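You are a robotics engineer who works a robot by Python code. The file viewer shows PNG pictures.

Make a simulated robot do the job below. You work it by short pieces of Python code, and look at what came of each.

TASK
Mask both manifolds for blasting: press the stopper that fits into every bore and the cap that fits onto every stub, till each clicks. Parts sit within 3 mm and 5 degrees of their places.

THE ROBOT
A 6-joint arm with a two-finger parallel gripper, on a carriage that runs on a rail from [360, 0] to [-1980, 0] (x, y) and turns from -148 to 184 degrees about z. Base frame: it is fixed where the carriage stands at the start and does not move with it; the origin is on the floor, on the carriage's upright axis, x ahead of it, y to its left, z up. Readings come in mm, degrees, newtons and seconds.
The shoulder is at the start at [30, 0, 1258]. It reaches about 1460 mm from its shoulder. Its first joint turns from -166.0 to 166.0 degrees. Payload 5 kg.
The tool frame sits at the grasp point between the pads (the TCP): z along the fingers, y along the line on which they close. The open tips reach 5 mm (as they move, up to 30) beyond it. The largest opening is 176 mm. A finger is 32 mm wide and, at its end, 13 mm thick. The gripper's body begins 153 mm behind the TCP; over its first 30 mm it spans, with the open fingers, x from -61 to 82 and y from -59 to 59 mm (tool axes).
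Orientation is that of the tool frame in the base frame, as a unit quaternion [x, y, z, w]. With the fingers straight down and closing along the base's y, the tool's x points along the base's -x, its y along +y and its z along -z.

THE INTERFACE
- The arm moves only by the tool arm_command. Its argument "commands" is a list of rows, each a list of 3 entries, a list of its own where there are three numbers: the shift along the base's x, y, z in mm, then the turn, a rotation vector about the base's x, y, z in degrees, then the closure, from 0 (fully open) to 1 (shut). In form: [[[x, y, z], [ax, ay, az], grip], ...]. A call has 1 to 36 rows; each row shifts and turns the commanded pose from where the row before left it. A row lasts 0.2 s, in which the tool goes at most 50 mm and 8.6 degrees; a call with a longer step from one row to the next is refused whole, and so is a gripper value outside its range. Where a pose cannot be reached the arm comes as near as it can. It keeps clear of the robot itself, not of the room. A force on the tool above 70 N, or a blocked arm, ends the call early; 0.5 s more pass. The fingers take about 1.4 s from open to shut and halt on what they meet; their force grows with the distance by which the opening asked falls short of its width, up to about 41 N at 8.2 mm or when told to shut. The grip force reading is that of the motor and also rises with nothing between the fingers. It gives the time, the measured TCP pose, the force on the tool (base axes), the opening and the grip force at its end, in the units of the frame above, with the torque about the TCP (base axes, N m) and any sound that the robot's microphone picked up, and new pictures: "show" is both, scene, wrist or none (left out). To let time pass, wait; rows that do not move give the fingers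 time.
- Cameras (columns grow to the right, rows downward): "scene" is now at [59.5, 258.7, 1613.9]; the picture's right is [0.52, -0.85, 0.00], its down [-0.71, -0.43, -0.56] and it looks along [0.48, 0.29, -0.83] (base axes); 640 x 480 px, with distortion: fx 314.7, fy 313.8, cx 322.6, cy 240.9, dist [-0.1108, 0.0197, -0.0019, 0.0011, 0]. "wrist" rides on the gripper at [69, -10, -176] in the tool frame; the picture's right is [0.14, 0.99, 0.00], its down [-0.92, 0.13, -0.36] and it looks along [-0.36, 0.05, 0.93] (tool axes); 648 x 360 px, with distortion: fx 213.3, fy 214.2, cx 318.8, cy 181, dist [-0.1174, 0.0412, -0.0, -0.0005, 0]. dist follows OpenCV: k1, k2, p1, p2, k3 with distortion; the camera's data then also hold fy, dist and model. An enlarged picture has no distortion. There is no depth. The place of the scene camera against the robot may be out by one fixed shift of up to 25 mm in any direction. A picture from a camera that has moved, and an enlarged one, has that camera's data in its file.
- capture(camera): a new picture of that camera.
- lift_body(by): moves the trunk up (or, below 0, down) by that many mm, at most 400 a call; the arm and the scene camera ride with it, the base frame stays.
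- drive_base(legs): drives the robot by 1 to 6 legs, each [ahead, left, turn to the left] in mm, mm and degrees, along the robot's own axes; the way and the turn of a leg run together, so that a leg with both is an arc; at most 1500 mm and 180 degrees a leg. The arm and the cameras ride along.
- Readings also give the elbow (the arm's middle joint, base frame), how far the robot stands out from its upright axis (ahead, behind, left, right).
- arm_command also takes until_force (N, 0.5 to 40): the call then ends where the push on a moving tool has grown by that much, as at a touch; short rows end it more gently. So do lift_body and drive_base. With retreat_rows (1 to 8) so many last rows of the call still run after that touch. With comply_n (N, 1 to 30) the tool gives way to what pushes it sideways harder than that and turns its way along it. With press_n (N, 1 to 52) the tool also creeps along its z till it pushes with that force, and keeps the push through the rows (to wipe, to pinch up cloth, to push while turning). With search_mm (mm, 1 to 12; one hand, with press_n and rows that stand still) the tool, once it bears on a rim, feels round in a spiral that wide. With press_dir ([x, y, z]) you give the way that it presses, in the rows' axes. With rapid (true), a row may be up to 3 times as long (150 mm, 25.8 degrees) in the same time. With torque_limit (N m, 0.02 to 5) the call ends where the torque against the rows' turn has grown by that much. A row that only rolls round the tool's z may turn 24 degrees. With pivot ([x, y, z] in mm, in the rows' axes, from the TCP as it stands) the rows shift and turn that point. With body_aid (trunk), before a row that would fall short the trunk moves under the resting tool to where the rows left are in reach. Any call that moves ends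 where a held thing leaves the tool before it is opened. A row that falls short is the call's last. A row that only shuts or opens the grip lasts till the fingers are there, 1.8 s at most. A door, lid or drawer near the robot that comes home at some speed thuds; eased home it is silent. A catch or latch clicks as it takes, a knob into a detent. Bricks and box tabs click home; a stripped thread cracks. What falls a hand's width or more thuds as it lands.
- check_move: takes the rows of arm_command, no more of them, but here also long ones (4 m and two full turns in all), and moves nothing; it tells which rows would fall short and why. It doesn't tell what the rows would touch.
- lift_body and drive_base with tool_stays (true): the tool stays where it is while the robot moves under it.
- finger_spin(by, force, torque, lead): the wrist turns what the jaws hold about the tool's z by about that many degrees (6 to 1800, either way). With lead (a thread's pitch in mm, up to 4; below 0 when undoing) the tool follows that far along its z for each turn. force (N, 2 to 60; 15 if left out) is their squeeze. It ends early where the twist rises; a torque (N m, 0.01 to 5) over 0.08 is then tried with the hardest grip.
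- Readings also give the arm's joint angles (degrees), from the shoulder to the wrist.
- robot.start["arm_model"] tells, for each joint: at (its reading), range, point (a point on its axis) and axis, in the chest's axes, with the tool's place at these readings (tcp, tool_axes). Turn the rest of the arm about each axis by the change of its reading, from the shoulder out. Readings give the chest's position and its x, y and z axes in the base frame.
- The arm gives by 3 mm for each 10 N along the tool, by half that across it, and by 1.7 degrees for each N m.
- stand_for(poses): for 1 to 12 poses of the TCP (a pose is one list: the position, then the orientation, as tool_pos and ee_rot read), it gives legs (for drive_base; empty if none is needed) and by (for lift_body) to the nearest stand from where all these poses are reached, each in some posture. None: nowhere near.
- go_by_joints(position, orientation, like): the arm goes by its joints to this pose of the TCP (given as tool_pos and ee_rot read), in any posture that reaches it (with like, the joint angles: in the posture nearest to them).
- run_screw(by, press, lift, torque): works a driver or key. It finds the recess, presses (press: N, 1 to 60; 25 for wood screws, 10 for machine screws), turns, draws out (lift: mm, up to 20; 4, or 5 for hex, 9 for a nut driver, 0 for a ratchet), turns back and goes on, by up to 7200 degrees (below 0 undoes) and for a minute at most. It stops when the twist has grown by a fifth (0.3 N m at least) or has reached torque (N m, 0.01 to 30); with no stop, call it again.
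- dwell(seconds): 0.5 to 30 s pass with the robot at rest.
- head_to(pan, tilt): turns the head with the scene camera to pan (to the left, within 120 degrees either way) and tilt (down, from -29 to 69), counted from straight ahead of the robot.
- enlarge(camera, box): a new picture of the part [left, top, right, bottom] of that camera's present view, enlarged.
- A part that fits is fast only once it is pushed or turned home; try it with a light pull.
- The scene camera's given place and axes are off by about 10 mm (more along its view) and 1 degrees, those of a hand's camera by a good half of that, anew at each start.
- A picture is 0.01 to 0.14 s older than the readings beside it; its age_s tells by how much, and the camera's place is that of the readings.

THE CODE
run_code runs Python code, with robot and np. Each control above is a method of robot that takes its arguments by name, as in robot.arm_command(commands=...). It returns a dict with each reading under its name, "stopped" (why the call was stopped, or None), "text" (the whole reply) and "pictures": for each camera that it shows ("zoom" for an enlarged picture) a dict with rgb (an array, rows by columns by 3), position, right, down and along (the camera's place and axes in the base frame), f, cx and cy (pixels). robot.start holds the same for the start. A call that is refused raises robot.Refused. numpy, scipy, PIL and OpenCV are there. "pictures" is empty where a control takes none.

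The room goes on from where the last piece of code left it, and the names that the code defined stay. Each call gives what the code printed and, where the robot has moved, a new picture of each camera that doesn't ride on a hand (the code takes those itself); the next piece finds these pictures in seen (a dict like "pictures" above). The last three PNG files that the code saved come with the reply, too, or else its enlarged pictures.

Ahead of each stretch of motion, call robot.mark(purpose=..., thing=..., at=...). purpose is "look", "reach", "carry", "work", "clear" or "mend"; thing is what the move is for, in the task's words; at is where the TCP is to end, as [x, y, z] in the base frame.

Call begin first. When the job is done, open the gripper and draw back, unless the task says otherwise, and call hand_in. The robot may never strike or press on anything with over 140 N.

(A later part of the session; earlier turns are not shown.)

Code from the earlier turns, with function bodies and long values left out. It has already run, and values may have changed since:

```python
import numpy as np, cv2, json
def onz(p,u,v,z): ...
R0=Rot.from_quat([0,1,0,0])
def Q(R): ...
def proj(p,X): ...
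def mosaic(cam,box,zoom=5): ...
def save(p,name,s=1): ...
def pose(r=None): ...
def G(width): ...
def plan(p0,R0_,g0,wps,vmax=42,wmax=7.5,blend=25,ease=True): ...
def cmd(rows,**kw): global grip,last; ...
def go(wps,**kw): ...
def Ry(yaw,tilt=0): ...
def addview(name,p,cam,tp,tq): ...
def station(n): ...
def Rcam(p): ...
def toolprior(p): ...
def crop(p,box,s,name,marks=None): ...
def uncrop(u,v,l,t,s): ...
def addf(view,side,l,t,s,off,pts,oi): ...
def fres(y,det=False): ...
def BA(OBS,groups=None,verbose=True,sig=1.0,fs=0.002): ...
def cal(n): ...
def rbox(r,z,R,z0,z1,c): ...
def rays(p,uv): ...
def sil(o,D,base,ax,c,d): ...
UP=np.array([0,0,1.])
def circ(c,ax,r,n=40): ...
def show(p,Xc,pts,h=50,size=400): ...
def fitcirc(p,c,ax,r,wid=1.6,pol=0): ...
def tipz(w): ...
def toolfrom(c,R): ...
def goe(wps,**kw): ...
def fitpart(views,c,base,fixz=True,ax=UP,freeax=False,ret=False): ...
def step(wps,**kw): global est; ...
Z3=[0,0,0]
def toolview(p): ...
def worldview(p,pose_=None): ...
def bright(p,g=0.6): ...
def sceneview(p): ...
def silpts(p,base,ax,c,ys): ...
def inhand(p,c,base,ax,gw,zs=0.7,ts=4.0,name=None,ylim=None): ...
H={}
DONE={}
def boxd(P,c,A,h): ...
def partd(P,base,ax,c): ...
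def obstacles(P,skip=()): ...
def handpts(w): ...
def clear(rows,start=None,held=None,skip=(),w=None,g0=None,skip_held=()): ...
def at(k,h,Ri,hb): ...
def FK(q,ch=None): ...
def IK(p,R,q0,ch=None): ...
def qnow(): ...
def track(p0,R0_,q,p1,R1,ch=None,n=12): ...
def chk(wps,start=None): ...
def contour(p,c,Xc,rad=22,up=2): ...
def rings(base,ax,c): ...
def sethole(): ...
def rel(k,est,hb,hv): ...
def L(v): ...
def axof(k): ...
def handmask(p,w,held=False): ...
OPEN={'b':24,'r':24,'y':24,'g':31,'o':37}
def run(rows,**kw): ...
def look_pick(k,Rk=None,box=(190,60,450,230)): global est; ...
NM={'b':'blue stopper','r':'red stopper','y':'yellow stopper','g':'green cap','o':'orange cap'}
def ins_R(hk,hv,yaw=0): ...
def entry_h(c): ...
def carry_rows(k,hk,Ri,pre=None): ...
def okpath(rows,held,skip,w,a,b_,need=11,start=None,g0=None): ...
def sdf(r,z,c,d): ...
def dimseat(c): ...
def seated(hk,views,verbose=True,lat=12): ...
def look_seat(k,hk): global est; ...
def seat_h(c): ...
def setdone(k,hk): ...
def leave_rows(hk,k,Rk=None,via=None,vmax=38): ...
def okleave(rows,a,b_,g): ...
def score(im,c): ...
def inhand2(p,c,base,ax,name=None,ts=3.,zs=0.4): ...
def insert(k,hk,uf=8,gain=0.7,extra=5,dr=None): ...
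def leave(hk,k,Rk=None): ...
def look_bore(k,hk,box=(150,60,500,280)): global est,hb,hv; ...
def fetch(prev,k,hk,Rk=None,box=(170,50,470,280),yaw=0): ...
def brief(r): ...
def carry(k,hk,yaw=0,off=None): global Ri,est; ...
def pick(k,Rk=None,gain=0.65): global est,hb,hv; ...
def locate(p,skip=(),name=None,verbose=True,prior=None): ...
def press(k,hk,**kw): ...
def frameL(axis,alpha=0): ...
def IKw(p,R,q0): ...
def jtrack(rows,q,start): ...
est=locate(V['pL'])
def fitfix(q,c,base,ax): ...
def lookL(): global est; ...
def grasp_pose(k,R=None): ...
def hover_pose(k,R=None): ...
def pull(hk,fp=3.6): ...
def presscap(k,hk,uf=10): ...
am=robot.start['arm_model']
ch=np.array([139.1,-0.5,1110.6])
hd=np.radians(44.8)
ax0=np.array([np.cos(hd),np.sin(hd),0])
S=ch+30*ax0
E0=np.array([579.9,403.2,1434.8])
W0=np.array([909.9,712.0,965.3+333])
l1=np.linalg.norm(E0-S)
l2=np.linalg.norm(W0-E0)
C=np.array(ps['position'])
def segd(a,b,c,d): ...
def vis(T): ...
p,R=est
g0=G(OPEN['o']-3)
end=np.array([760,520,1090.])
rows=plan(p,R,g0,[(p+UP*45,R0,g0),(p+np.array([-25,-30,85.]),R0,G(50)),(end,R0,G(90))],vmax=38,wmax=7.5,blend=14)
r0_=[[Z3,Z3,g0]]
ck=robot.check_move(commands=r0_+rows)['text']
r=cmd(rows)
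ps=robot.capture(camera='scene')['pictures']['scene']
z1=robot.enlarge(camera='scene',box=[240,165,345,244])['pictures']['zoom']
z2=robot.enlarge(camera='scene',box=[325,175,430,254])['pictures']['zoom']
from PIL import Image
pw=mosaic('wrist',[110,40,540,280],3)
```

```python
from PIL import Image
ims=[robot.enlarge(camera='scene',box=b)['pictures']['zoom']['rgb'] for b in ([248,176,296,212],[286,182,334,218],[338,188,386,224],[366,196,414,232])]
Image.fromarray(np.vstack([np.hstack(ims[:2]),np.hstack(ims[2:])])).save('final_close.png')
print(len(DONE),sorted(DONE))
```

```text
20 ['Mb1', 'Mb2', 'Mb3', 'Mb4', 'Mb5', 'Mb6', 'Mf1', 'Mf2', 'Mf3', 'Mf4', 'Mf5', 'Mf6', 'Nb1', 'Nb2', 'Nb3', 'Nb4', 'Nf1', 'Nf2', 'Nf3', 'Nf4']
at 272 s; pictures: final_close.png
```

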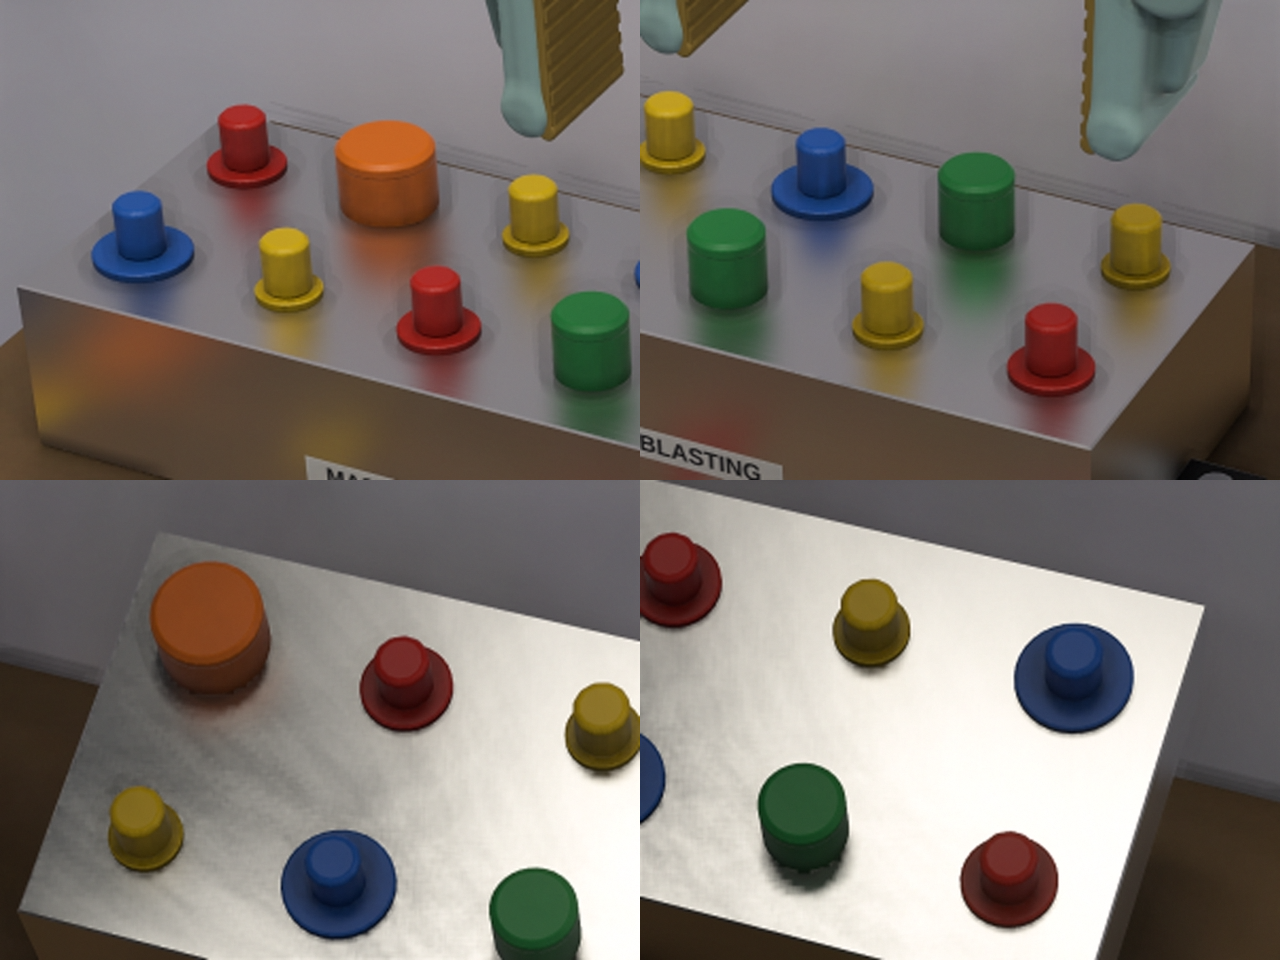

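Request:
hand_in()

```text
Handed in.
```

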